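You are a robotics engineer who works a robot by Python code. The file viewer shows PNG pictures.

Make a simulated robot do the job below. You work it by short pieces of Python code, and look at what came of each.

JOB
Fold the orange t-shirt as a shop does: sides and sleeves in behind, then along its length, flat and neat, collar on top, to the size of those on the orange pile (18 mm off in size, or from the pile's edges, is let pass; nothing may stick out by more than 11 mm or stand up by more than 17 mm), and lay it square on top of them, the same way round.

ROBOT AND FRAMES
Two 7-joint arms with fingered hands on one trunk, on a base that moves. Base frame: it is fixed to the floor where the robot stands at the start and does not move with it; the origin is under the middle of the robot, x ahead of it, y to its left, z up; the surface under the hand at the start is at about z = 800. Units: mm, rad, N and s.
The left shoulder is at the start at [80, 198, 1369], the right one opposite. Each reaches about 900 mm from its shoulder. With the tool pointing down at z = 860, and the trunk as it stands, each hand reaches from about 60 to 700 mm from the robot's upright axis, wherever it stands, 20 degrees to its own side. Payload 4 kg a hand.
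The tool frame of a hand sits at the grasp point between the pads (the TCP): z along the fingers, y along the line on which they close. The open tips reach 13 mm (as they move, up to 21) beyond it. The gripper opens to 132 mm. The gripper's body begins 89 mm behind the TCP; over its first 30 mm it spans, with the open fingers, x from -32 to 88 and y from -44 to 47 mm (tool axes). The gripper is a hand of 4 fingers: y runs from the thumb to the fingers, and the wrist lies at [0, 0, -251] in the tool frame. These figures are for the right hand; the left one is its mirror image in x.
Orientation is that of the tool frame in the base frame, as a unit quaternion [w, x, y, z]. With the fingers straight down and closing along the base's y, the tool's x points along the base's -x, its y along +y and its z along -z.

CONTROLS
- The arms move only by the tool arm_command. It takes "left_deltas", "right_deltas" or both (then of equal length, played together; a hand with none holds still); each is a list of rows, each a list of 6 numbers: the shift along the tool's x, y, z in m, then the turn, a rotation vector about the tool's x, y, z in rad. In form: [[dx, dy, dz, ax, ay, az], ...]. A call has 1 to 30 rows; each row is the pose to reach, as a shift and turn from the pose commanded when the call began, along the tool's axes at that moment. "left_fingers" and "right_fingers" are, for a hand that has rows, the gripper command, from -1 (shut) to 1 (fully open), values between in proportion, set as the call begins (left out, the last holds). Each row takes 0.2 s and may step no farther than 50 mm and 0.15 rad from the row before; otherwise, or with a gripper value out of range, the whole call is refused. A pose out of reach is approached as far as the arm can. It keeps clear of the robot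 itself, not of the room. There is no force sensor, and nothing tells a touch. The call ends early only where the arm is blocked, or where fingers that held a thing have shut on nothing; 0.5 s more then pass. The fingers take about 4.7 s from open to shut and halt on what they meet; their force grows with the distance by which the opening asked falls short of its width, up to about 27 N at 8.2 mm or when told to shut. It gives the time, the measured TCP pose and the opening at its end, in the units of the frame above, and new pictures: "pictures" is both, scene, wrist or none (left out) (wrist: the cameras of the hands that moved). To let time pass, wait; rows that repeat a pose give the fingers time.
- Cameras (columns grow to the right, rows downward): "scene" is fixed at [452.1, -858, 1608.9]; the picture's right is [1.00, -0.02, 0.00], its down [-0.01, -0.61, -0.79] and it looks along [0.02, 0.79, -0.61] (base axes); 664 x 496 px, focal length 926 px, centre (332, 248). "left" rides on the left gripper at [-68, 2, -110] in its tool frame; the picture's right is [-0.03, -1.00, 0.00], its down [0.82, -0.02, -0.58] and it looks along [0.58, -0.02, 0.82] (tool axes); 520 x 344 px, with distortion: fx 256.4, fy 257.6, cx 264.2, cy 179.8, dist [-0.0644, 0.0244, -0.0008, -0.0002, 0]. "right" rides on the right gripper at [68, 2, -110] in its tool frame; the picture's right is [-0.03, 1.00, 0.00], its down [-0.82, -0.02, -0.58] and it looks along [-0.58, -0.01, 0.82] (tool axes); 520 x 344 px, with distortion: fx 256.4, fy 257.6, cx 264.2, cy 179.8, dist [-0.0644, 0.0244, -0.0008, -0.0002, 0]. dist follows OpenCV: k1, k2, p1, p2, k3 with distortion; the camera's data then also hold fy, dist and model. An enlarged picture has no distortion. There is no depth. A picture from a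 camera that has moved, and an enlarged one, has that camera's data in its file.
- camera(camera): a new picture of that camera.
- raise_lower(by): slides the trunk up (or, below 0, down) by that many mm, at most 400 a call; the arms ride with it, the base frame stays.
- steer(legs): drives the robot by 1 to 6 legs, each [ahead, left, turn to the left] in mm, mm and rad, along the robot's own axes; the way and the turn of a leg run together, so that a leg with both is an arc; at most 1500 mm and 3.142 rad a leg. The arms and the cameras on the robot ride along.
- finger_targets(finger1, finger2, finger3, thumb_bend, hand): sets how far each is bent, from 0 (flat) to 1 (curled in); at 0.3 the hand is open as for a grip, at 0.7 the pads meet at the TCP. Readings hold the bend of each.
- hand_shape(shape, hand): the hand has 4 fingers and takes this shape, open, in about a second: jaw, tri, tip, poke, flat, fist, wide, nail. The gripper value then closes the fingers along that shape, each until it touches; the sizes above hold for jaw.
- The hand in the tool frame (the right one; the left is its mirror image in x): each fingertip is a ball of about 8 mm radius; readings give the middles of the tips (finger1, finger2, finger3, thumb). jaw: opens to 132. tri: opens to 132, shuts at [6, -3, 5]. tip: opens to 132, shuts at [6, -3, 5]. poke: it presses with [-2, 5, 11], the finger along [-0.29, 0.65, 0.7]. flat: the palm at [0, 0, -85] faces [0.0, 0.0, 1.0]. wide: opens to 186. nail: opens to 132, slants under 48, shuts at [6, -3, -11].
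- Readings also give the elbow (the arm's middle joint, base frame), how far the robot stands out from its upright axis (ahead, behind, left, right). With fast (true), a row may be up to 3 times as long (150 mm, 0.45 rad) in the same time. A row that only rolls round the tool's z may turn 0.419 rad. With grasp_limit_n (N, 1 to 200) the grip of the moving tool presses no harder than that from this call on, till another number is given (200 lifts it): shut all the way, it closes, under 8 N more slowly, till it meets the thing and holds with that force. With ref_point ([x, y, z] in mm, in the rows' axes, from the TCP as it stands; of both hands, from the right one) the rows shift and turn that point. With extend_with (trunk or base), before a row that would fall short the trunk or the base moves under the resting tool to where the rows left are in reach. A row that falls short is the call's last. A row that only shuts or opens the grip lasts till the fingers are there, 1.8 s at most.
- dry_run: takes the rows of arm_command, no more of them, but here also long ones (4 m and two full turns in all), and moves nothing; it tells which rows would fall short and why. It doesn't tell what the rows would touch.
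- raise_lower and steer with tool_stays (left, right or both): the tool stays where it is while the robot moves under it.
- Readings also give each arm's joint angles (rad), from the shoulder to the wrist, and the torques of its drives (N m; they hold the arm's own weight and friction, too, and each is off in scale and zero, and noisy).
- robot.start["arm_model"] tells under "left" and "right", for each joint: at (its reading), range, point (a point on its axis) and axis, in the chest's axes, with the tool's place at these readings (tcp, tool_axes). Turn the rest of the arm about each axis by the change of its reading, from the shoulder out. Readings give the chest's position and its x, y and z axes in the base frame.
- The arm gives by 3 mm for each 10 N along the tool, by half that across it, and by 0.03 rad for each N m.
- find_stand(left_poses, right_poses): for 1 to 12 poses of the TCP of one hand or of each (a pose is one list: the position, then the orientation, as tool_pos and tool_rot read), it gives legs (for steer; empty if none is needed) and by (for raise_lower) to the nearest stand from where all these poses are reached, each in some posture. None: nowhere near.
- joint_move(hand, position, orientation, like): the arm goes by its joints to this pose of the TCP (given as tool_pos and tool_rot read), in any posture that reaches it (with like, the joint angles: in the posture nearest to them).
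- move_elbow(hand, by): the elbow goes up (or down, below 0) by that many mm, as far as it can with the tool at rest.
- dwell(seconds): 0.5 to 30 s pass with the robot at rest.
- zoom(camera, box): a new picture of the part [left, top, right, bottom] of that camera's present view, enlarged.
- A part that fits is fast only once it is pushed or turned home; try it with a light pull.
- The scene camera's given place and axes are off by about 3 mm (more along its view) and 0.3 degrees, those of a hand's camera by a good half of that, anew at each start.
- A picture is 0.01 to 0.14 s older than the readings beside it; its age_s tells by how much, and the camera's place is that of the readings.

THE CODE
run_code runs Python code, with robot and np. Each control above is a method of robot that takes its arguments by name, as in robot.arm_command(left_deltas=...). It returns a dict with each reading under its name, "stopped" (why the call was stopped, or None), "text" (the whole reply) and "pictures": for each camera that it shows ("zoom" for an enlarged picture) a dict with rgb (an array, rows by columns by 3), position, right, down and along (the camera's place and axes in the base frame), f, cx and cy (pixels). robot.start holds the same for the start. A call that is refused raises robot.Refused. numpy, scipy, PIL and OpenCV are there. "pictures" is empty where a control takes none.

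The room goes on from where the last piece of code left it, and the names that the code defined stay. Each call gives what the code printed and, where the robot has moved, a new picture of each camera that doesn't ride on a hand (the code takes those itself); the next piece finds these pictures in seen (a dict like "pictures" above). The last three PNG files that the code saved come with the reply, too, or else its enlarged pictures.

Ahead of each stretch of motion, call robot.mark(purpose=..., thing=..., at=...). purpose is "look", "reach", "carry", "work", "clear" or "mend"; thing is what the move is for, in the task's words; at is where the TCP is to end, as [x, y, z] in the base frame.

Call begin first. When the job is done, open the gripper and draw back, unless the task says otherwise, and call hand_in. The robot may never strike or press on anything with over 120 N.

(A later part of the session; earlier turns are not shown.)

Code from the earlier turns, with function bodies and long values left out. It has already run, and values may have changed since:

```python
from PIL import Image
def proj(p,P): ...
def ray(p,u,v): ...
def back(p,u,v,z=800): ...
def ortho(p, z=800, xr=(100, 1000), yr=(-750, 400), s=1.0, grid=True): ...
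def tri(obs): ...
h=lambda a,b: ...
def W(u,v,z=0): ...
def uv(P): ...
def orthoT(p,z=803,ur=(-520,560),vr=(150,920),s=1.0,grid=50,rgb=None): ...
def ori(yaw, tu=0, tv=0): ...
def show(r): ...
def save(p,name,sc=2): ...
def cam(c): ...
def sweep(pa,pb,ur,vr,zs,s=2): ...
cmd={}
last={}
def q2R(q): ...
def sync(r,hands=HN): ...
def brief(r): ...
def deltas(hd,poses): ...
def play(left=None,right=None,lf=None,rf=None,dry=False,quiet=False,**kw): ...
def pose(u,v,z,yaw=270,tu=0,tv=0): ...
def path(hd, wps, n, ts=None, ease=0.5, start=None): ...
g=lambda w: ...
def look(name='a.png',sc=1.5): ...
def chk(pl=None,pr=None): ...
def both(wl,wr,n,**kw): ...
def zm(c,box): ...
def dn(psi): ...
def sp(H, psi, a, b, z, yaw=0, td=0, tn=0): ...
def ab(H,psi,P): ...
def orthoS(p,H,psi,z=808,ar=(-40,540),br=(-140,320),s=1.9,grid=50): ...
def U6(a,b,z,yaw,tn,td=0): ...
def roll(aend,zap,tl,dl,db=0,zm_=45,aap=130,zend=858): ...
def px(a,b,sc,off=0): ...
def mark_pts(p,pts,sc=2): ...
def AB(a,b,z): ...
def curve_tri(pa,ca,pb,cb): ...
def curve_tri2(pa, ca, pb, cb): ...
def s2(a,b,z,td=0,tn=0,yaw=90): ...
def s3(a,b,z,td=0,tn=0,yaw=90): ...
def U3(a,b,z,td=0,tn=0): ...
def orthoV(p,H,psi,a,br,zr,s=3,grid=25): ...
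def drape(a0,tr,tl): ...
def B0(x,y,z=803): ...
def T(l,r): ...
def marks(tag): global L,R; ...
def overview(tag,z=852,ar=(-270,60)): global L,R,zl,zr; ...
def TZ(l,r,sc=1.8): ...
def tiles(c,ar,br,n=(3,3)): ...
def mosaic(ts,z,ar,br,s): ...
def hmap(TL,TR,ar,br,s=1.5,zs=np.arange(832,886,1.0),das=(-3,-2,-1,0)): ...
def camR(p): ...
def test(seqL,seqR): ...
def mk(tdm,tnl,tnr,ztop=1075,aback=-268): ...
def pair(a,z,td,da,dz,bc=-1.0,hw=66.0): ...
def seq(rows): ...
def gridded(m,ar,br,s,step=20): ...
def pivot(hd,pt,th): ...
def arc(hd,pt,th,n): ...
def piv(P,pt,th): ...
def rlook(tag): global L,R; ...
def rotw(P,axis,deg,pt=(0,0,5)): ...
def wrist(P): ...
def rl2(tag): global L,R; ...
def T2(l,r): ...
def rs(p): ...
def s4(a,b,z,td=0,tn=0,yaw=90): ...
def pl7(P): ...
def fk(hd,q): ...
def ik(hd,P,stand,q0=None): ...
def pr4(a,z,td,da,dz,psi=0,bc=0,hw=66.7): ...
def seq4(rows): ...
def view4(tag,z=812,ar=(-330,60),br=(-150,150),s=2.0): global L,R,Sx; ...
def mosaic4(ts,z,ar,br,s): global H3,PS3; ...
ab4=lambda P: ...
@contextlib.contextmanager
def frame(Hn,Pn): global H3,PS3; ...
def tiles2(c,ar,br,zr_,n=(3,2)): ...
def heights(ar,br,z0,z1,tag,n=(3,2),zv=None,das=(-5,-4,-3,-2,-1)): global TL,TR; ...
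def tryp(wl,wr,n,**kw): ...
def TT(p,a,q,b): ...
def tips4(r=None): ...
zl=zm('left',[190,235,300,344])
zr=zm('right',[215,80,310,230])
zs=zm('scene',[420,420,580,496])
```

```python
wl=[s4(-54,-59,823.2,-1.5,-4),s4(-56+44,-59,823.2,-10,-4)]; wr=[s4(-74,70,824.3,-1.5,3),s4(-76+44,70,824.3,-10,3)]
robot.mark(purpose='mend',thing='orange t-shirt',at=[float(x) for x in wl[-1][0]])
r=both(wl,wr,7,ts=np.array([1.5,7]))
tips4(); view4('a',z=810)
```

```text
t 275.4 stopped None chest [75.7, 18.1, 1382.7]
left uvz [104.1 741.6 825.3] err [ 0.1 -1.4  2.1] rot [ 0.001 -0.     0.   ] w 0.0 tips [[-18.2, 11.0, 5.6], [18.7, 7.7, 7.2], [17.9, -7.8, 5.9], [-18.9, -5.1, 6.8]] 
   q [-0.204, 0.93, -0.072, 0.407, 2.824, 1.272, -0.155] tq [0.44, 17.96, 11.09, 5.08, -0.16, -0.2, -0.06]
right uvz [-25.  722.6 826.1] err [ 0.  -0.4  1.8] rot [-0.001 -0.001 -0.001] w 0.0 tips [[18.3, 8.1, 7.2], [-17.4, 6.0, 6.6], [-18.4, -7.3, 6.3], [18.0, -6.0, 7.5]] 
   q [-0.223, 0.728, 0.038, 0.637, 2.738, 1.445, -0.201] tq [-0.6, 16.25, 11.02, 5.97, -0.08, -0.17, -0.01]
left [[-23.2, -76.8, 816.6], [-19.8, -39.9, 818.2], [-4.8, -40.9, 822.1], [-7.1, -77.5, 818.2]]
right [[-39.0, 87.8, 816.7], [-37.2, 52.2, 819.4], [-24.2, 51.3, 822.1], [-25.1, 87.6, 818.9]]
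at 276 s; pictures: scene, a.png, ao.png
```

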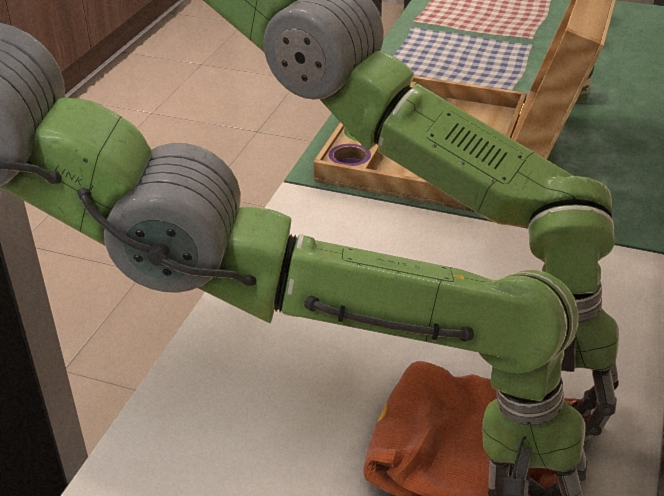

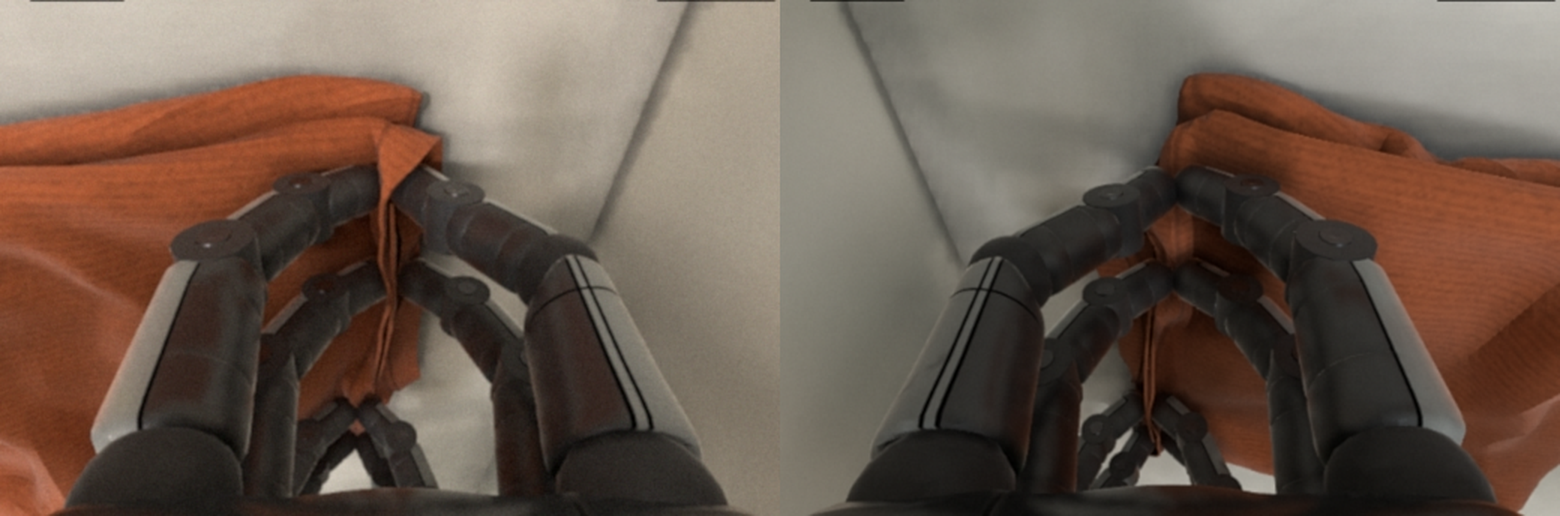

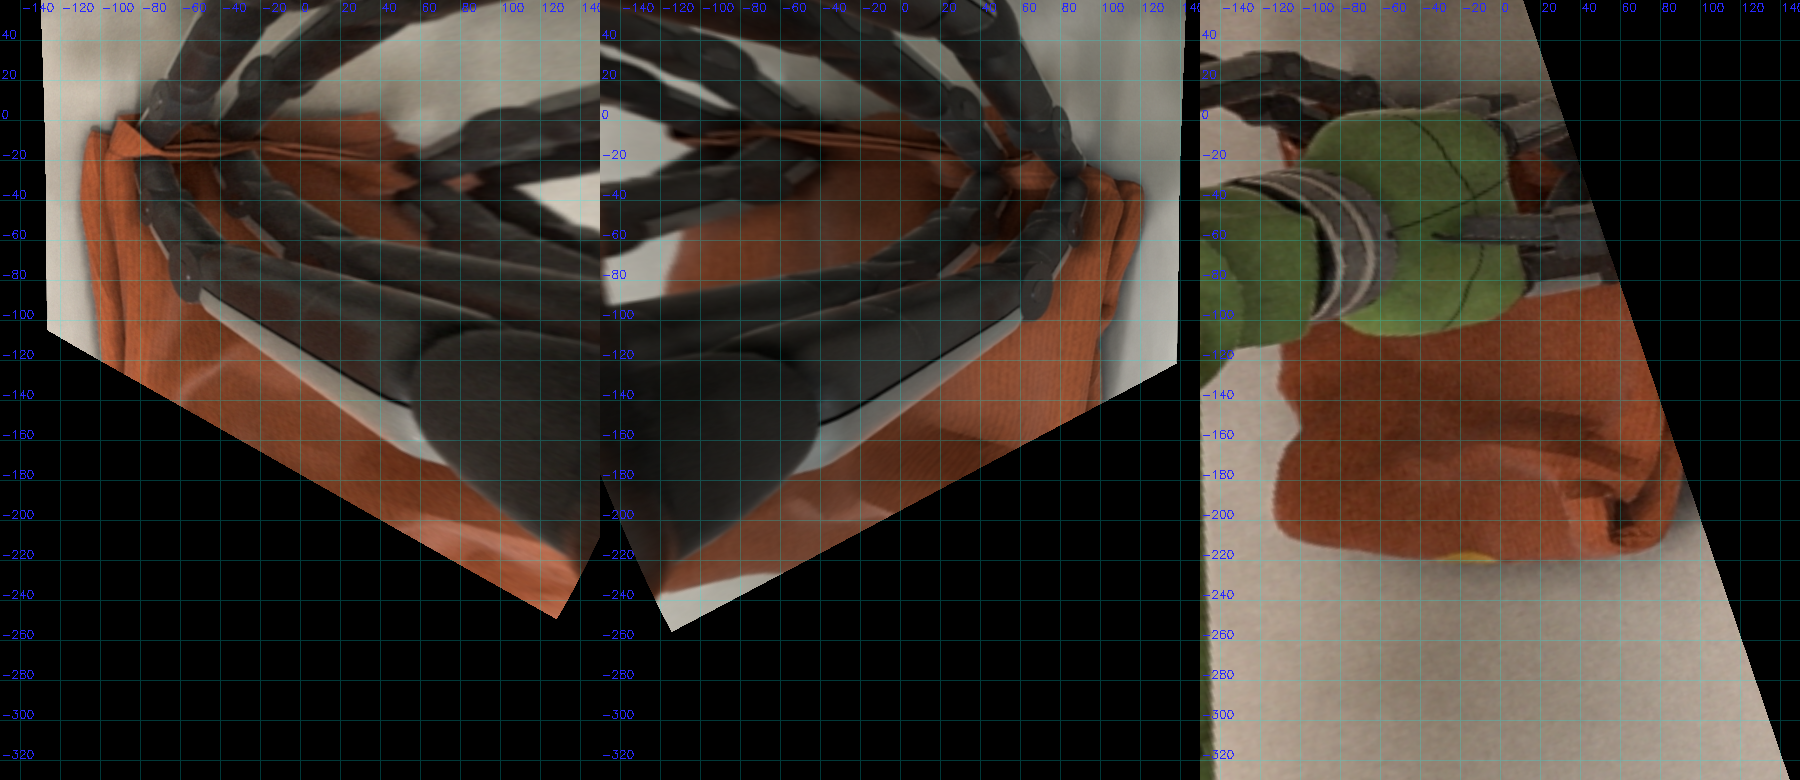

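```python
wl=[s4(-13,-59,832,-10,-4),s4(-20,-59,842,-8,-4)]; wr=[s4(-30,69,835,-9,3),s4(-27,56,834,-6,3)]
robot.mark(purpose='mend',thing='orange t-shirt hem',at=[float(x) for x in wr[-1][0]])
r=both(wl,wr,6,ts=np.array([2,6]),rf=g(36))
tips4(); L,R=look('a.png')
zl=zm('left',[170,200,320,344]); zr=zm('right',[180,60,340,270])
Image.fromarray(np.hstack([zl['rgb'],zr['rgb']])).resize((1800,600),Image.LANCZOS).save('z.png')
```

```text
t 277.9 stopped None chest [77.2, 17.7, 1382.7]
left uvz [104.3 733.8 842.7] err [ 0.3 -1.2  0.7] rot [-0.004 -0.001  0.003] w 0.0 tips [[-18.2, 11.0, 5.6], [18.7, 7.7, 7.2], [17.9, -7.8, 5.9], [-18.9, -5.1, 6.8]] 
   q [-0.204, 0.784, 0.079, 0.532, 2.758, 1.468, -0.22] tq [0.64, 19.16, 12.5, 6.34, 0.04, -0.1, -0.04]
right uvz [-10.6 729.9 833.3] err [ 0.4  1.9 -0.7] rot [-0.003 -0.003 -0.002] w 37.5 tips [[17.5, 25.7, 5.0], [-18.6, 25.3, 4.4], [-17.3, -25.3, 5.8], [17.8, -26.0, 5.4]] 
   q [-0.239, 1.058, -0.168, 0.339, 2.8, 1.306, -0.138] tq [-0.11, 20.36, 12.91, 6.92, -0.02, -0.08, -0.02]
left [[-31.2, -76.9, 834.3], [-27.8, -40.0, 835.8], [-12.7, -41.0, 839.3], [-15.1, -77.7, 835.4]]
right [[-50.0, 72.7, 824.7], [-49.8, 36.7, 827.1], [0.7, 38.1, 831.1], [1.4, 73.2, 829.9]]
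at 278 s; pictures: scene, a.png, z.png
```

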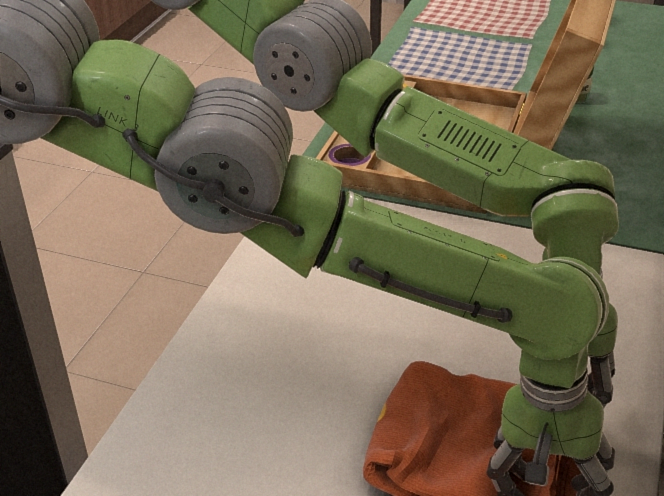

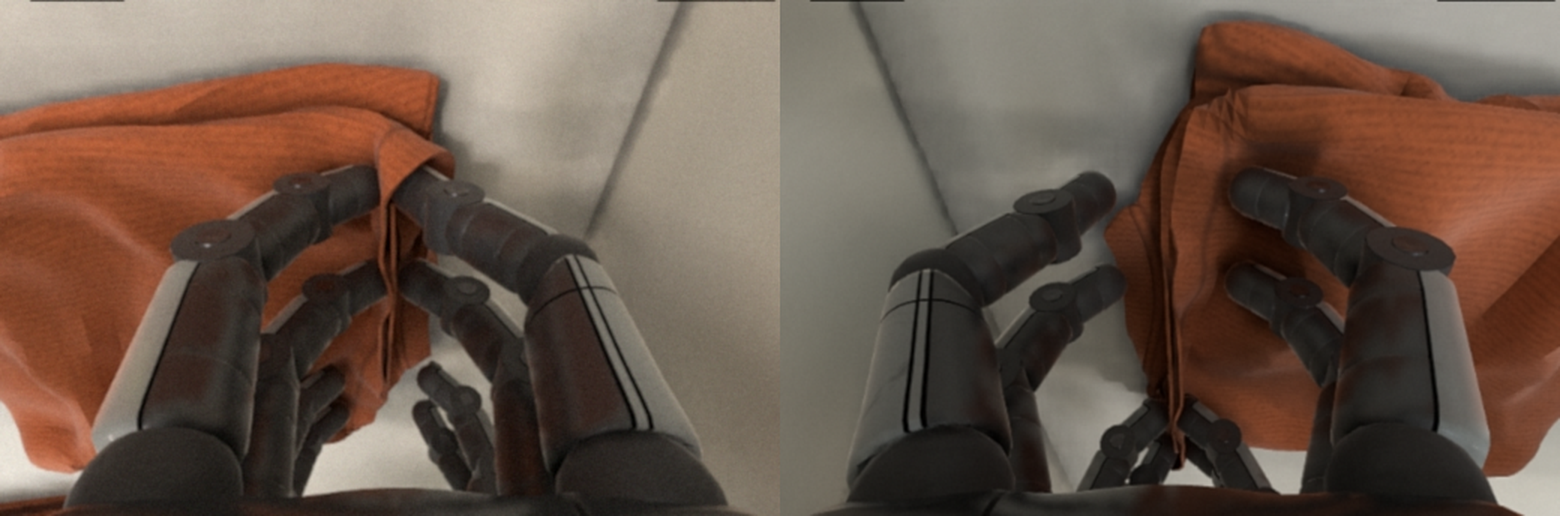

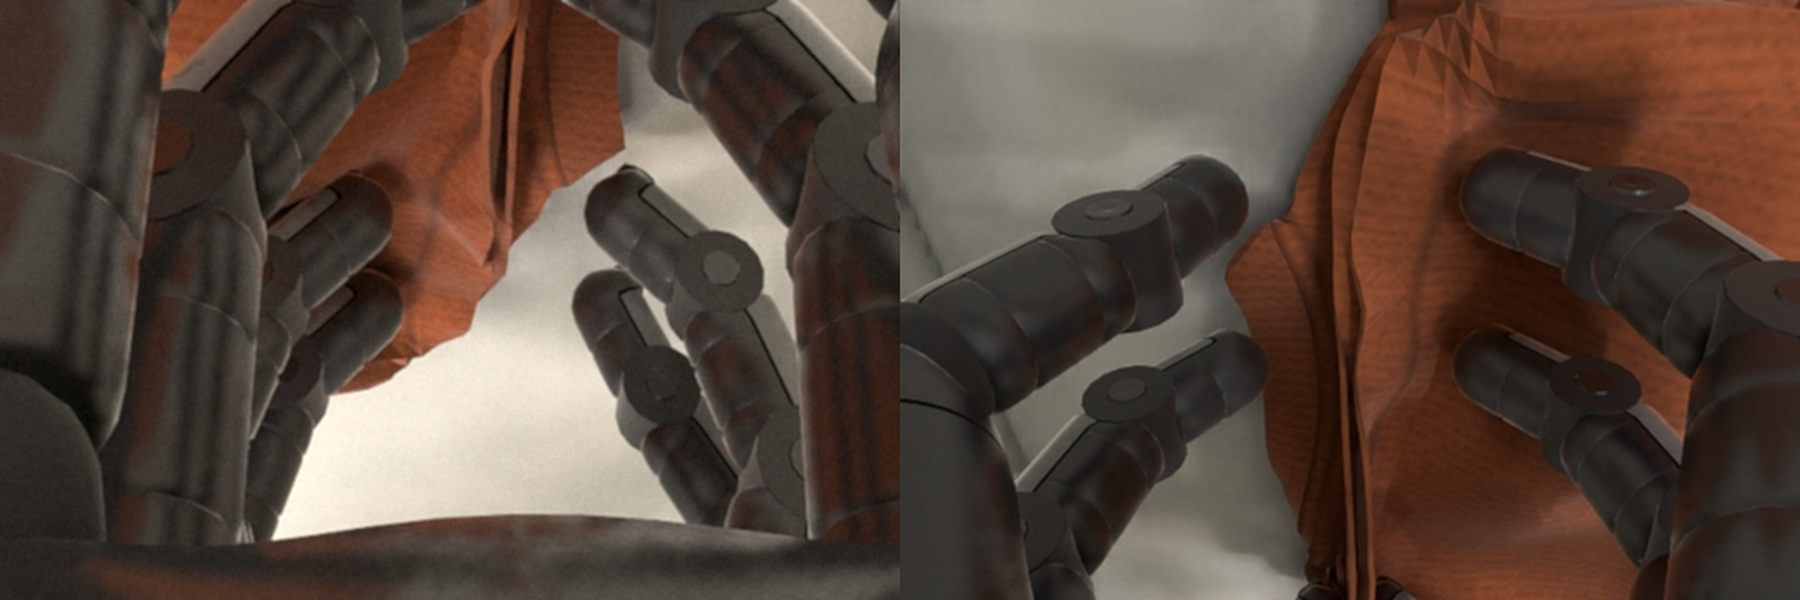

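```python
wr=[s4(-28,56,825.5,-5,3),s4(-39,56,825,-3,3)]
pr=path('right',wr,8,ts=np.array([2,8]),ease=0)
print(chk(None,pr))
robot.mark(purpose='mend',thing='orange t-shirt hem',at=[float(x) for x in wr[-1][0]])
r=play([cmd['left']]*8,pr,rf=-1)
tips4(); L,R=look('a.png')
zl=zm('left',[170,200,320,344]); zr=zm('right',[180,60,340,270])
Image.fromarray(np.hstack([zl['rgb'],zr['rgb']])).resize((1800,600),Image.LANCZOS).save('z.png')
```

```text
(False, 'right hand would fall short: row 1, 2, 3, 4, 5, 6, 7, 8 (row 1: the arm is stretched; short by 5.0 mm and 0.0 rad; the last pose is in reach with the trunk moved by -150.0 mm; with extend_with the robot looks for a place from which the rows are in reach)\n')
t 278.8 stopped None chest [77.1, 17.8, 1382.7]
left uvz [104.2 733.7 842.7] err [ 0.2 -1.3  0.7] rot [-0.004 -0.001  0.003] w 0.0 tips [[-18.2, 11.0, 5.6], [18.7, 7.7, 7.2], [17.9, -7.8, 5.9], [-18.9, -5.1, 6.8]] 
   q [-0.204, 0.785, 0.079, 0.532, 2.758, 1.468, -0.22] tq [0.49, 19.27, 12.57, 6.2, 0.03, -0.12, -0.04]
right uvz [-10.7 728.6 832.1] err [ 0.3 12.6  7.1] rot [-0.054 -0.005 -0.006] w 22.5 tips [[17.9, 19.0, 5.3], [-18.2, 20.0, 5.1], [-18.3, -17.5, 4.1], [17.2, -18.3, 4.8]] 
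   q [-0.241, 1.038, -0.154, 0.349, 2.796, 1.316, -0.141] tq [-0.14, 21.02, 12.27, 6.48, -0.06, -0.21, 0.0]
left [[-31.3, -76.9, 834.3], [-27.9, -40.0, 835.8], [-12.8, -41.0, 839.3], [-15.2, -77.6, 835.4]]
right [[-44.8, 73.2, 824.0], [-45.7, 37.1, 825.8], [-8.6, 37.3, 830.8], [-7.7, 72.7, 828.5]]
at 280 s; pictures: scene, a.png, z.png
```

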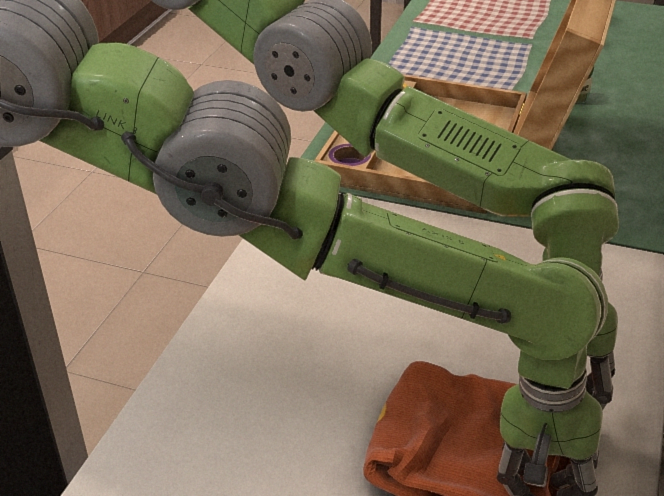

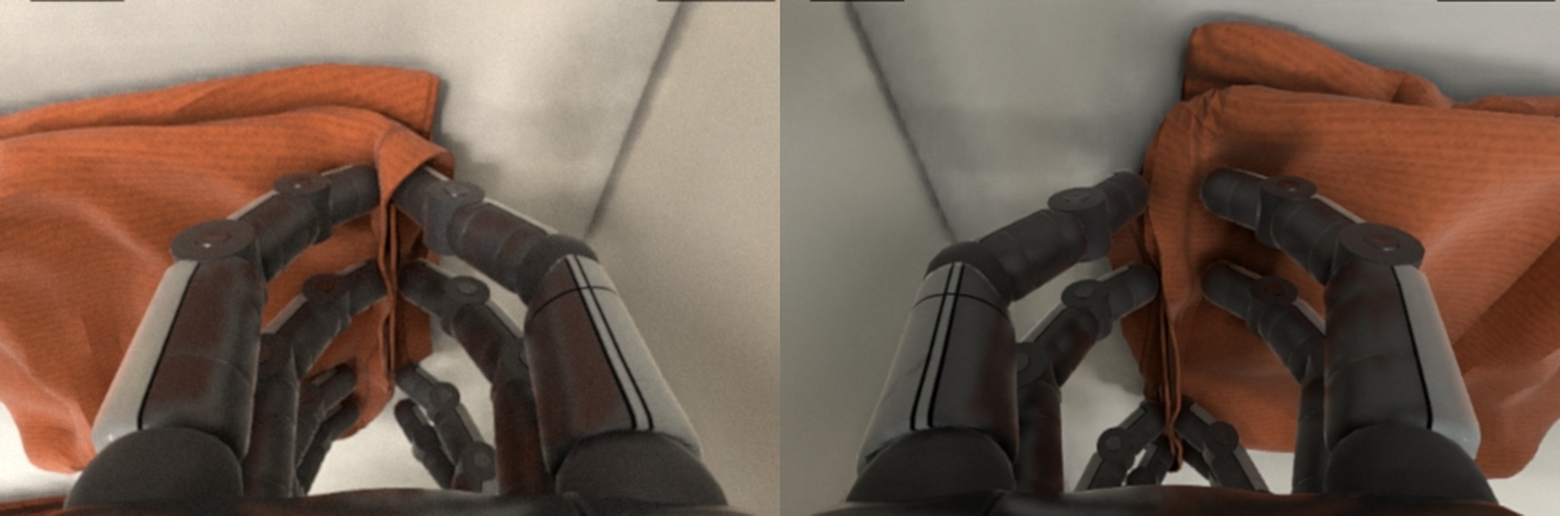

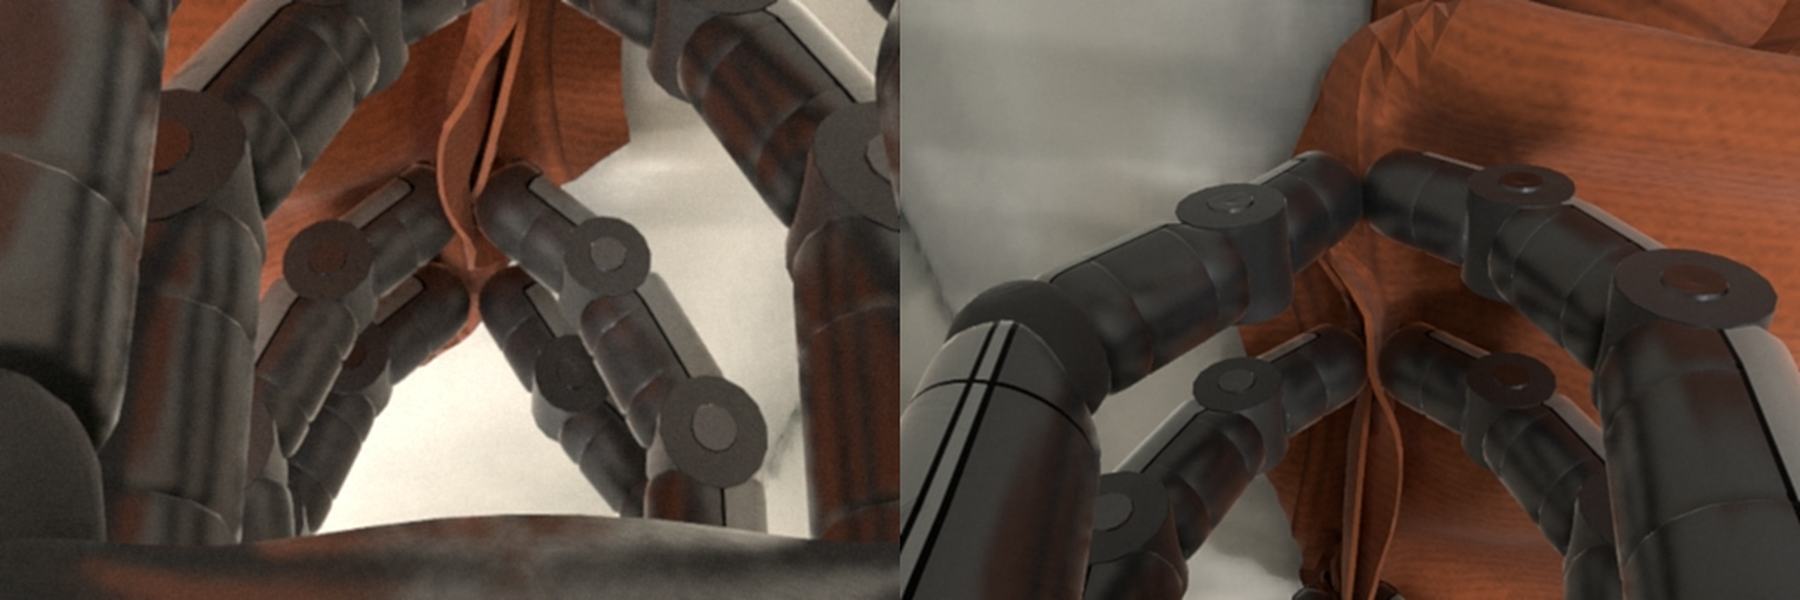

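```python
r=robot.camera(camera='right'); print(list(r.keys())); print(r['text'][:1500])
zr=zm('right',[225,95,305,205]); zl=zm('left',[215,225,300,310])
Image.fromarray(np.hstack([zl['rgb'],zr['rgb']])).resize((1800,600),Image.LANCZOS).save('z.png')
```

```text
['stopped', 'text', 'taken', 'pictures']
taken
at 280 s; pictures: z.png
```

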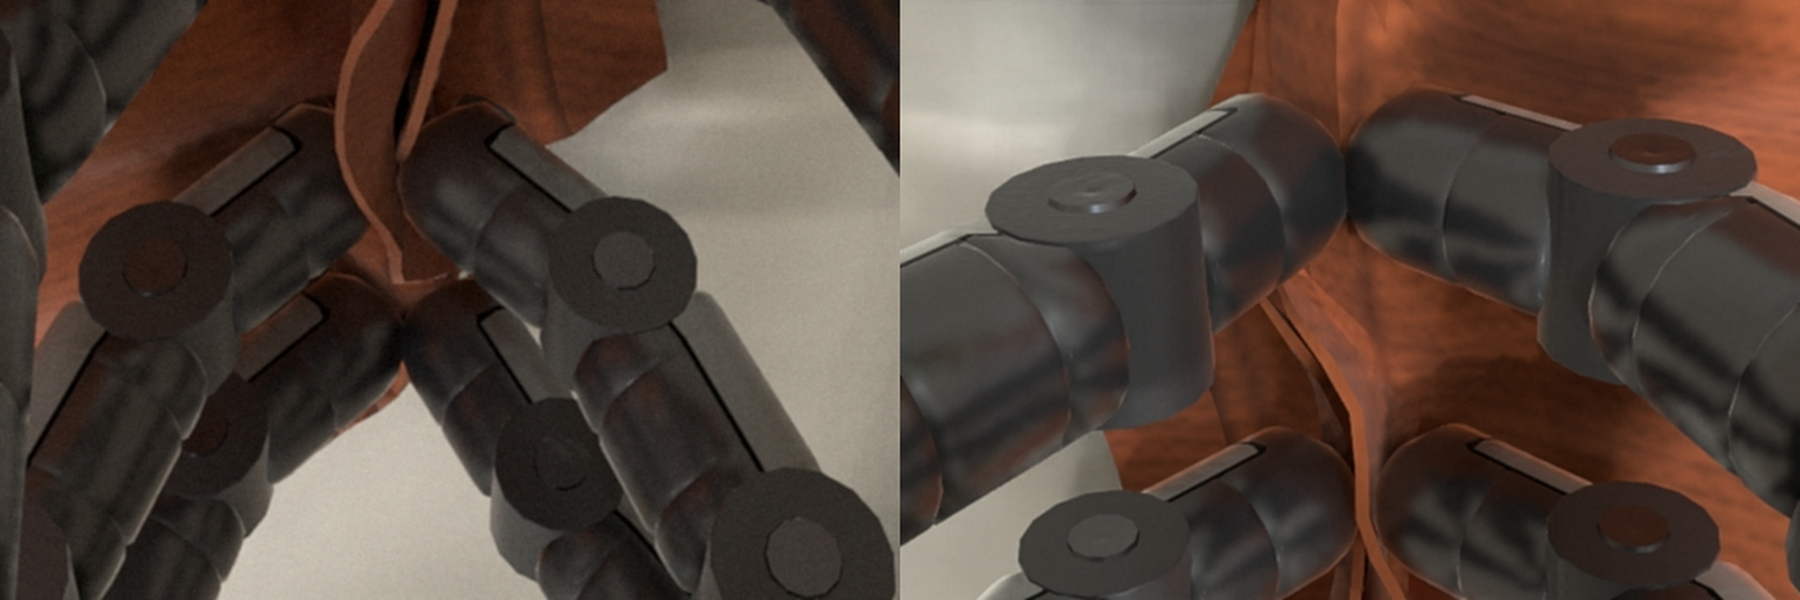

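```python
sync(last,('right',))
wr=[s4(-26,56,832,-9,3),s4(-26,56,825,-10,3)]
robot.mark(purpose='mend',thing='orange t-shirt hem',at=[float(x) for x in wr[-1][0]])
pr=path('right',wr,5,ts=np.array([2.5,5]),ease=0)
ok,t=chk([cmd['left']]*5,pr); print(ok,t)
if ok:
    r=play([cmd['left']]*5,pr,rf=g(22)); tips4()
    L,R=look('a.png')
    zl=zm('left',[170,200,320,344]); zr=zm('right',[180,60,340,270])
    Image.fromarray(np.hstack([zl['rgb'],zr['rgb']])).resize((1800,600),Image.LANCZOS).save('z.png')
```

```text
True 
t 282.1 stopped None chest [76.6, 18.0, 1380.7]
left uvz [103.9 734.2 842.9] err [-0.1 -0.8  0.9] rot [-0.004 -0.001  0.003] w 0.0 tips [[-18.2, 11.0, 5.6], [18.7, 7.7, 7.2], [17.9, -7.8, 5.9], [-18.9, -5.1, 6.8]] 
   q [-0.204, 0.787, 0.08, 0.532, 2.756, 1.473, -0.22] tq [0.32, 18.44, 12.9, 6.57, 0.01, 0.01, -0.05]
right uvz [-11.5 727.9 826.8] err [-0.5 -1.1  1.8] rot [0.005 0.007 0.006] w 22.3 tips [[17.9, 19.0, 5.3], [-18.7, 19.1, 4.8], [-18.1, -18.4, 4.8], [18.4, -19.2, 5.3]] 
   q [-0.239, 0.805, -0.019, 0.59, 2.759, 1.414, -0.182] tq [-0.22, 18.23, 11.18, 6.28, -0.03, -0.14, -0.02]
left [[-30.8, -76.6, 834.5], [-27.4, -39.7, 836.0], [-12.2, -40.7, 839.5], [-14.7, -77.3, 835.6]]
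right [[-44.7, 74.1, 817.3], [-45.3, 37.6, 820.0], [-8.3, 38.2, 826.3], [-7.1, 74.6, 823.7]]
at 282 s; pictures: scene, a.png, z.png
```

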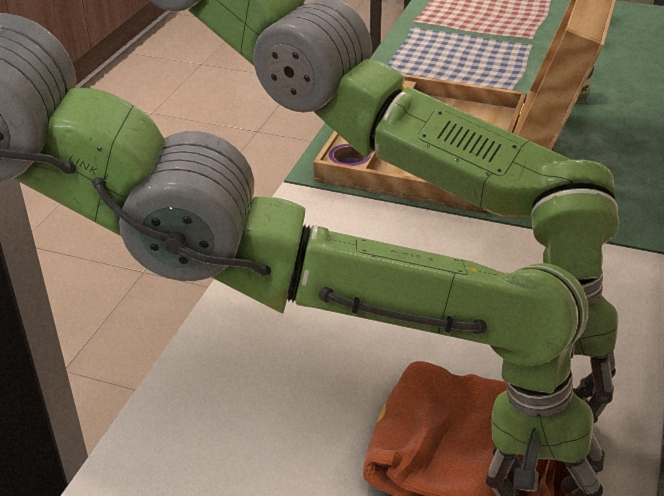

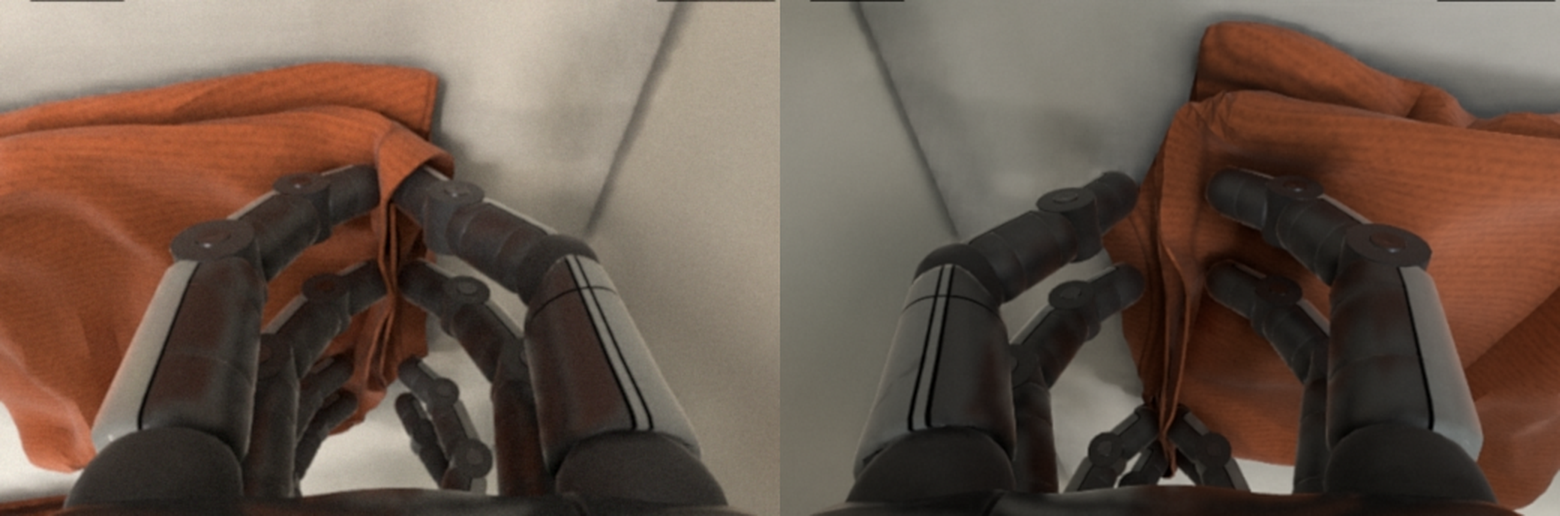

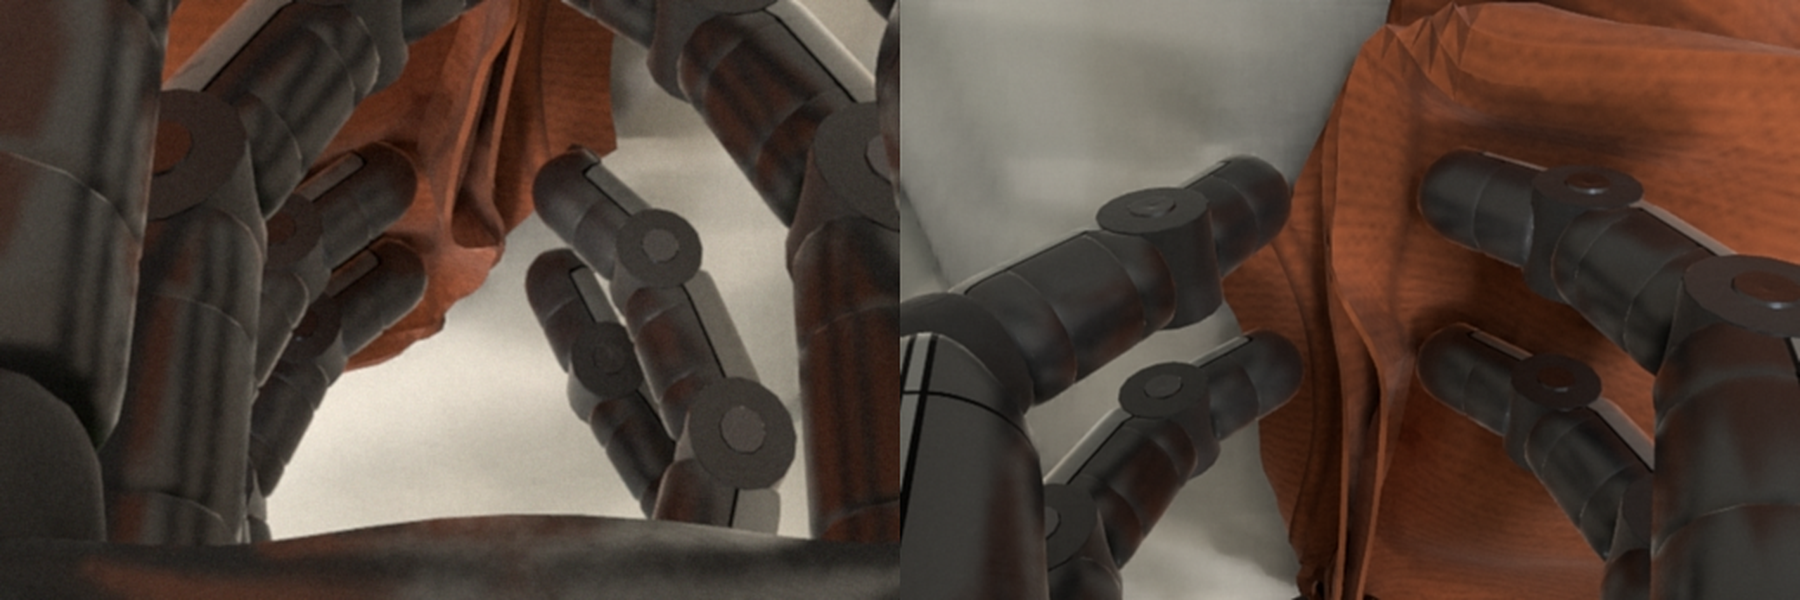

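```python
wr=[s4(-34,56,824.3,-6.5,3)]
pr=path('right',wr,3,ease=0)+[wr[0]]*2
ok,t=chk([cmd['left']]*5,pr); print(ok,t)
if ok:
    robot.mark(purpose='mend',thing='orange t-shirt hem',at=[float(x) for x in wr[-1][0]])
    r=play([cmd['left']]*5,pr,rf=-1); tips4()
    L,R=look('a.png')
    zl=zm('left',[170,200,320,344]); zr=zm('right',[180,60,340,270])
    Image.fromarray(np.hstack([zl['rgb'],zr['rgb']])).resize((1800,600),Image.LANCZOS).save('z.png')
```

```text
True 
t 283.6 stopped None chest [76.5, 18.0, 1380.8]
left uvz [104.  733.9 843.2] err [-0.  -1.1  1.2] rot [-0.004 -0.001  0.003] w 0.0 tips [[-18.2, 11.0, 5.6], [18.7, 7.7, 7.2], [17.9, -7.8, 5.9], [-18.9, -5.1, 6.8]] 
   q [-0.204, 0.784, 0.082, 0.534, 2.754, 1.475, -0.222] tq [0.49, 19.52, 12.6, 6.12, -0.01, -0.16, -0.01]
right uvz [-11.4 719.7 826.4] err [-0.4 -1.3  2.1] rot [0.001 0.003 0.002] w 0.0 tips [[17.7, 7.2, 7.2], [-17.4, 7.6, 7.4], [-17.9, -9.0, 8.0], [18.3, -4.0, 6.7]] 
   q [-0.239, 0.867, -0.047, 0.517, 2.759, 1.436, -0.192] tq [0.06, 18.49, 10.84, 5.71, -0.03, -0.31, 0.01]
left [[-31.1, -76.7, 834.8], [-27.7, -39.8, 836.3], [-12.6, -40.8, 839.8], [-15.0, -77.4, 835.9]]
right [[-41.6, 73.7, 817.5], [-42.1, 38.6, 819.2], [-25.5, 38.1, 820.5], [-30.5, 74.3, 819.2]]
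at 284 s; pictures: scene, a.png, z.png
```

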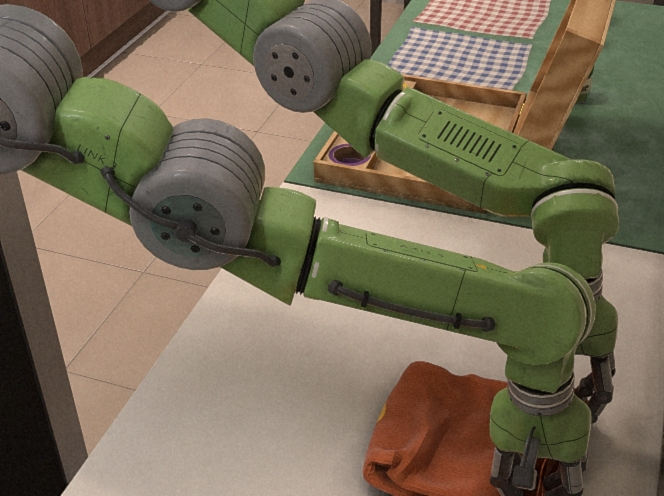

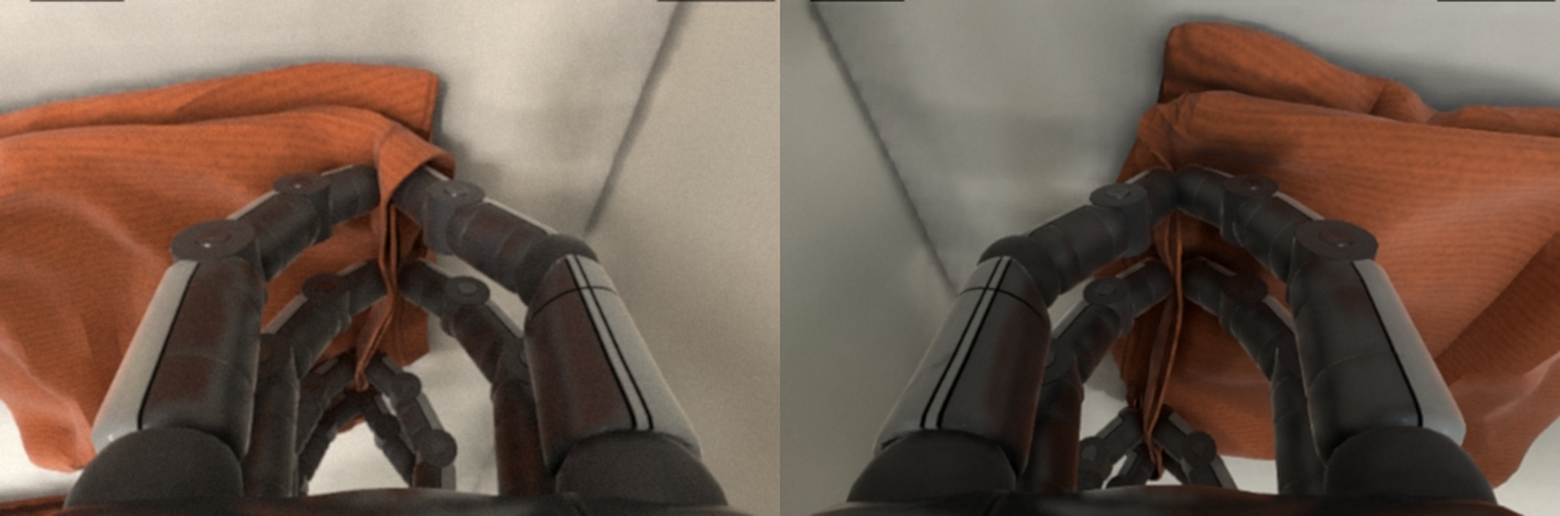

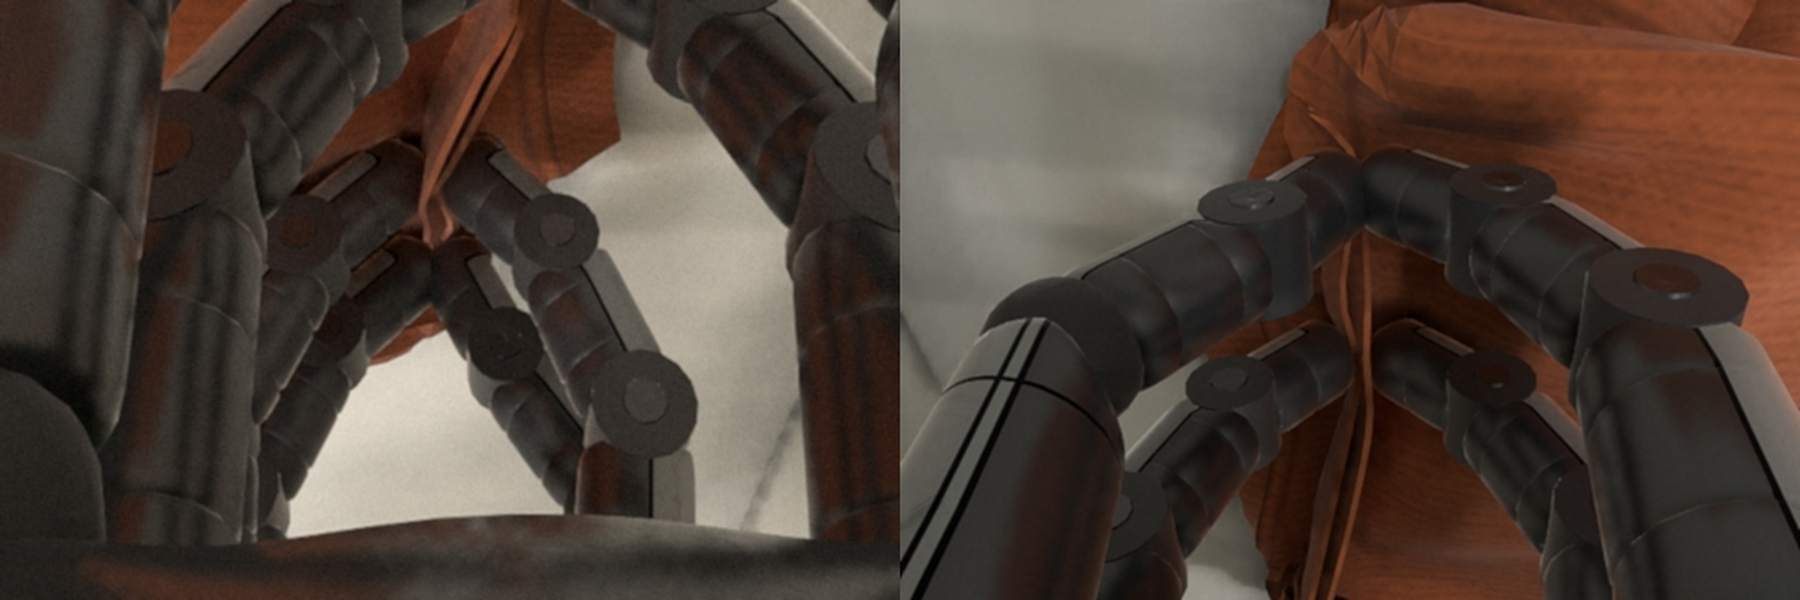

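```python
wl=[s4(-38,-59,880,-8,-4),s4(-120,-59,985,-4,-4)]; wr=[s4(-44,56,875,-8,3),s4(-120,56,985,-4,3)]
robot.mark(purpose='mend',thing='orange t-shirt length fold',at=[float(x) for x in wl[-1][0]])
r=both(wl,wr,9)
tips4(); view4('a',z=808)
```

```text
t 286.0 stopped None chest [76.2, 18.2, 1383.2]
left uvz [105.  633.4 986.2] err [ 1.  -1.6  1.2] rot [-0.002  0.002  0.005] w 0.0 tips [[-17.6, 12.4, 6.4], [18.7, 7.7, 7.2], [17.9, -7.8, 5.9], [-18.9, -5.1, 6.8]] 
   q [-0.239, 0.176, 0.796, 0.995, 2.281, 2.402, -0.644] tq [0.41, 14.66, 13.33, 6.12, -0.08, 0.11, -0.11]
right uvz [-12.8 632.7 986.4] err [-1.8 -2.3  1.4] rot [-0.     0.006  0.005] w 0.0 tips [[18.0, 7.1, 5.7], [-17.4, 7.6, 7.4], [-18.0, -8.1, 6.6], [17.5, -2.8, 5.5]] 
   q [-0.271, 0.316, 0.503, 1.213, 2.169, 2.536, -0.737] tq [0.25, 16.06, 13.16, 6.84, -0.15, -0.02, -0.03]
left [[-133.5, -77.0, 977.7], [-128.7, -40.8, 979.7], [-113.4, -41.8, 982.1], [-116.1, -78.4, 978.5]]
right [[-128.8, 75.4, 979.2], [-129.5, 40.0, 979.5], [-113.9, 39.4, 981.4], [-119.0, 74.9, 980.1]]
at 287 s; pictures: scene, a.png, ao.png
```

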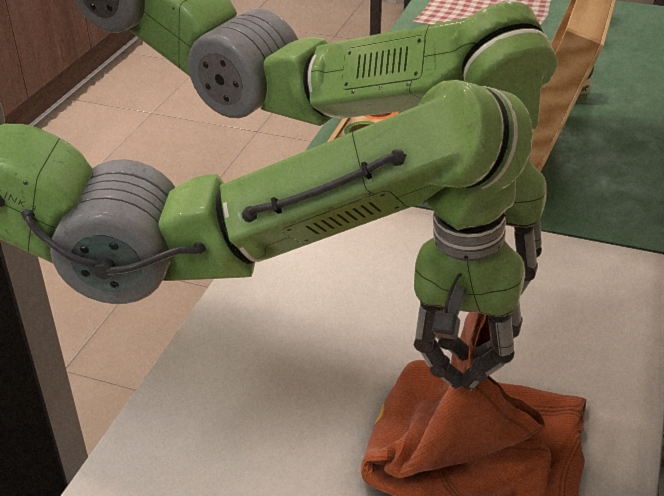

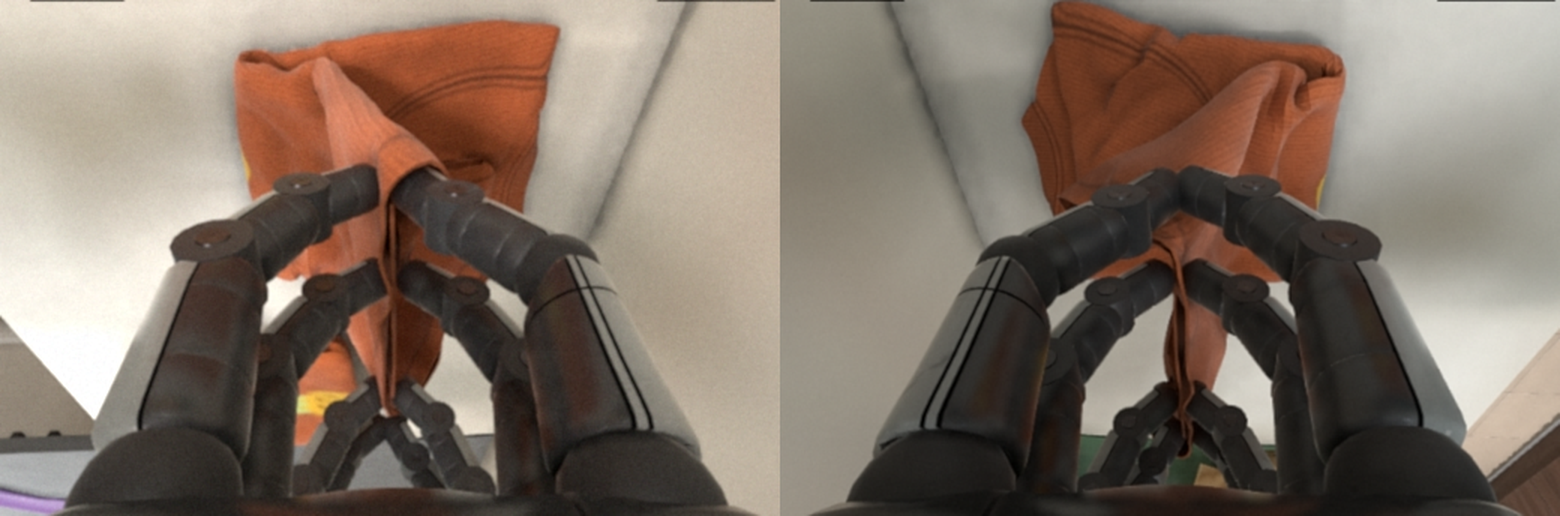

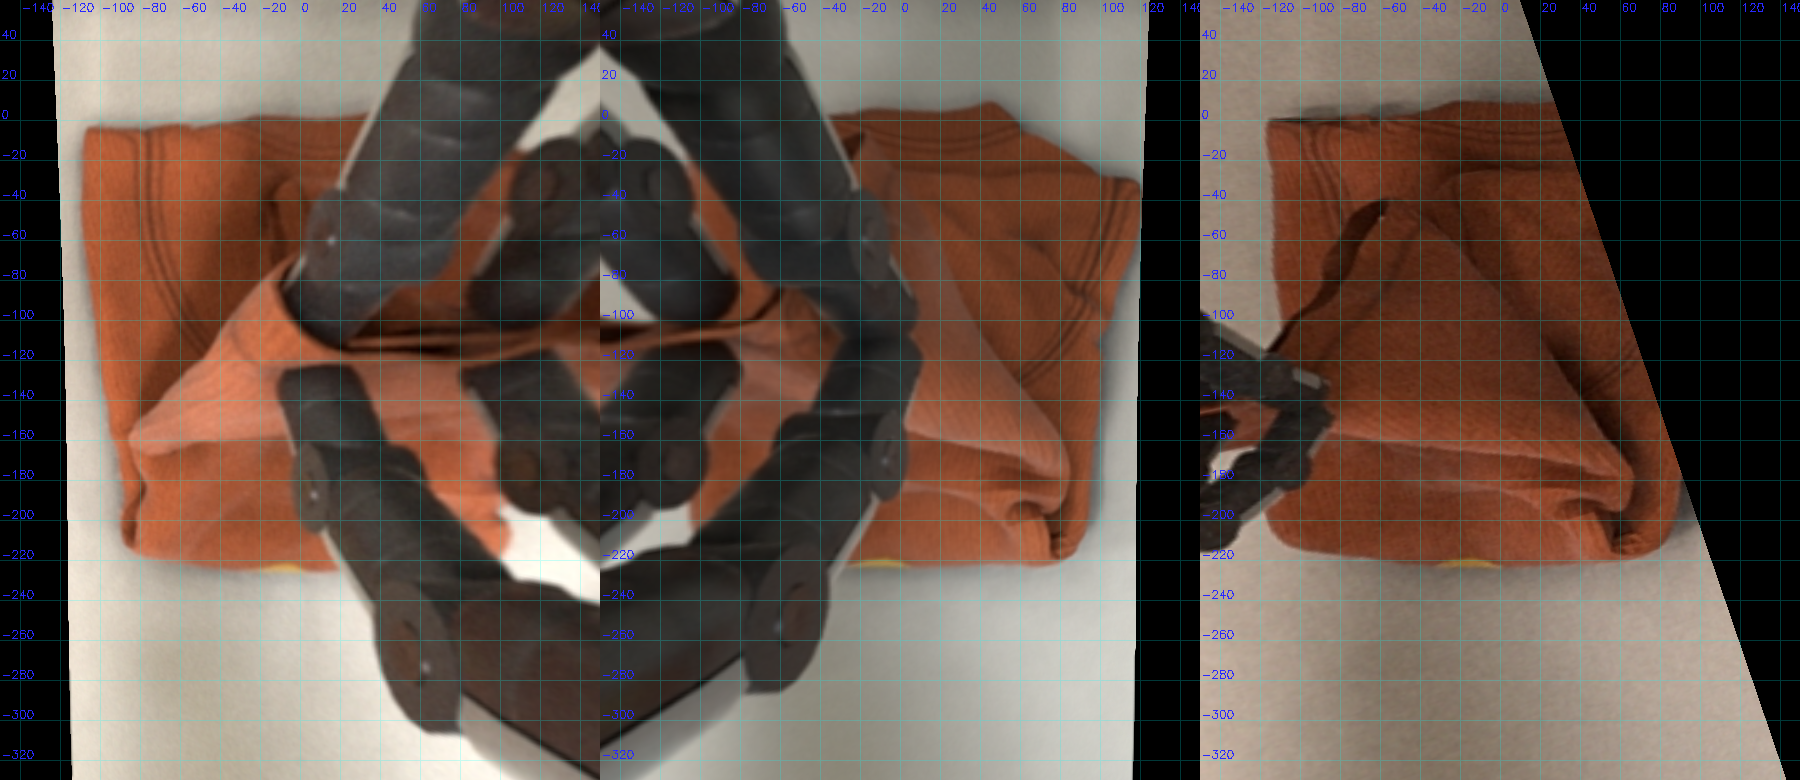

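```python
def P2(a,z,td,bl=-59,br=56): return s4(a,bl,z,td,-4),s4(a,br,z,td,3)
def S2(rows):
    ps=[P2(*r_) for r_ in rows]; return [p[0] for p in ps],[p[1] for p in ps]
for tdf in (0,-10,-20):
    wl,wr=S2([(-215,1062,0),(-300,1020,tdf*.3),(-400,925,tdf*.6),(-478,835,tdf)])
    print(tdf,tryp(wl,wr,22))
```

```text
0 (True, '')
-10 (True, '')
-20 (True, '')
at 289 s; pictures: scene
```

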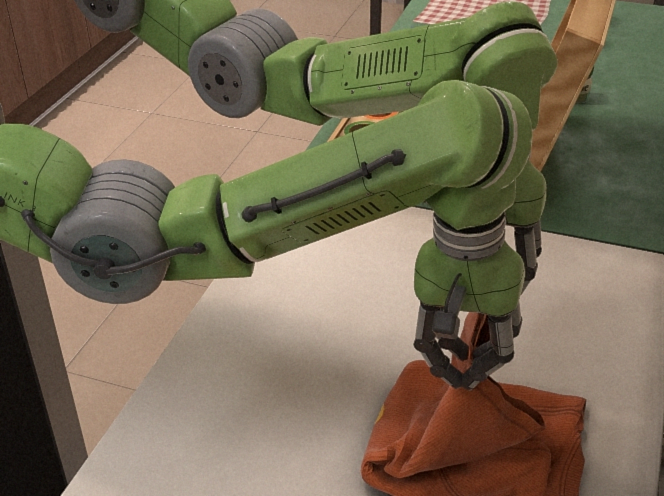

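```python
wl,wr=S2([(-200,1060,-2),(-275,1050,-4)])
robot.mark(purpose='mend',thing='orange t-shirt length fold',at=[float(x) for x in wl[-1][0]])
r=both(wl,wr,8)
tips4(); view4('a',z=808,ar=(-400,40))
```

```text
t 291.8 stopped None chest [74.4, 18.8, 1385.8]
left uvz [ 104.7  478.  1051.7] err [ 0.7 -2.   1.7] rot [ 0.001 -0.     0.   ] w 0.0 tips [[-17.6, 12.4, 6.4], [18.7, 7.7, 7.2], [17.9, -7.8, 5.9], [-18.9, -5.1, 6.8]] 
   q [-0.349, -0.607, 1.518, 1.211, 1.988, 2.758, -0.82] tq [0.83, 7.12, 12.83, 5.97, -0.09, 0.09, -0.09]
right uvz [ -13.6  478.4 1052.1] err [-2.6 -1.6  2.1] rot [0.004 0.004 0.002] w 0.0 tips [[18.0, 7.1, 5.7], [-17.4, 7.6, 7.4], [-18.0, -8.1, 6.6], [17.5, -2.8, 5.5]] 
   q [-0.386, -0.538, 1.449, 1.236, 1.866, 2.873, -0.913] tq [0.2, 6.82, 12.93, 7.05, -0.1, -0.01, -0.04]
left [[-288.9, -76.8, 1043.3], [-284.2, -40.5, 1045.3], [-268.8, -41.5, 1047.6], [-271.4, -78.1, 1044.0]]
right [[-283.2, 76.2, 1044.9], [-283.8, 40.8, 1045.2], [-268.1, 40.3, 1047.1], [-273.4, 75.8, 1045.8]]
at 293 s; pictures: scene, a.png, ao.png
```

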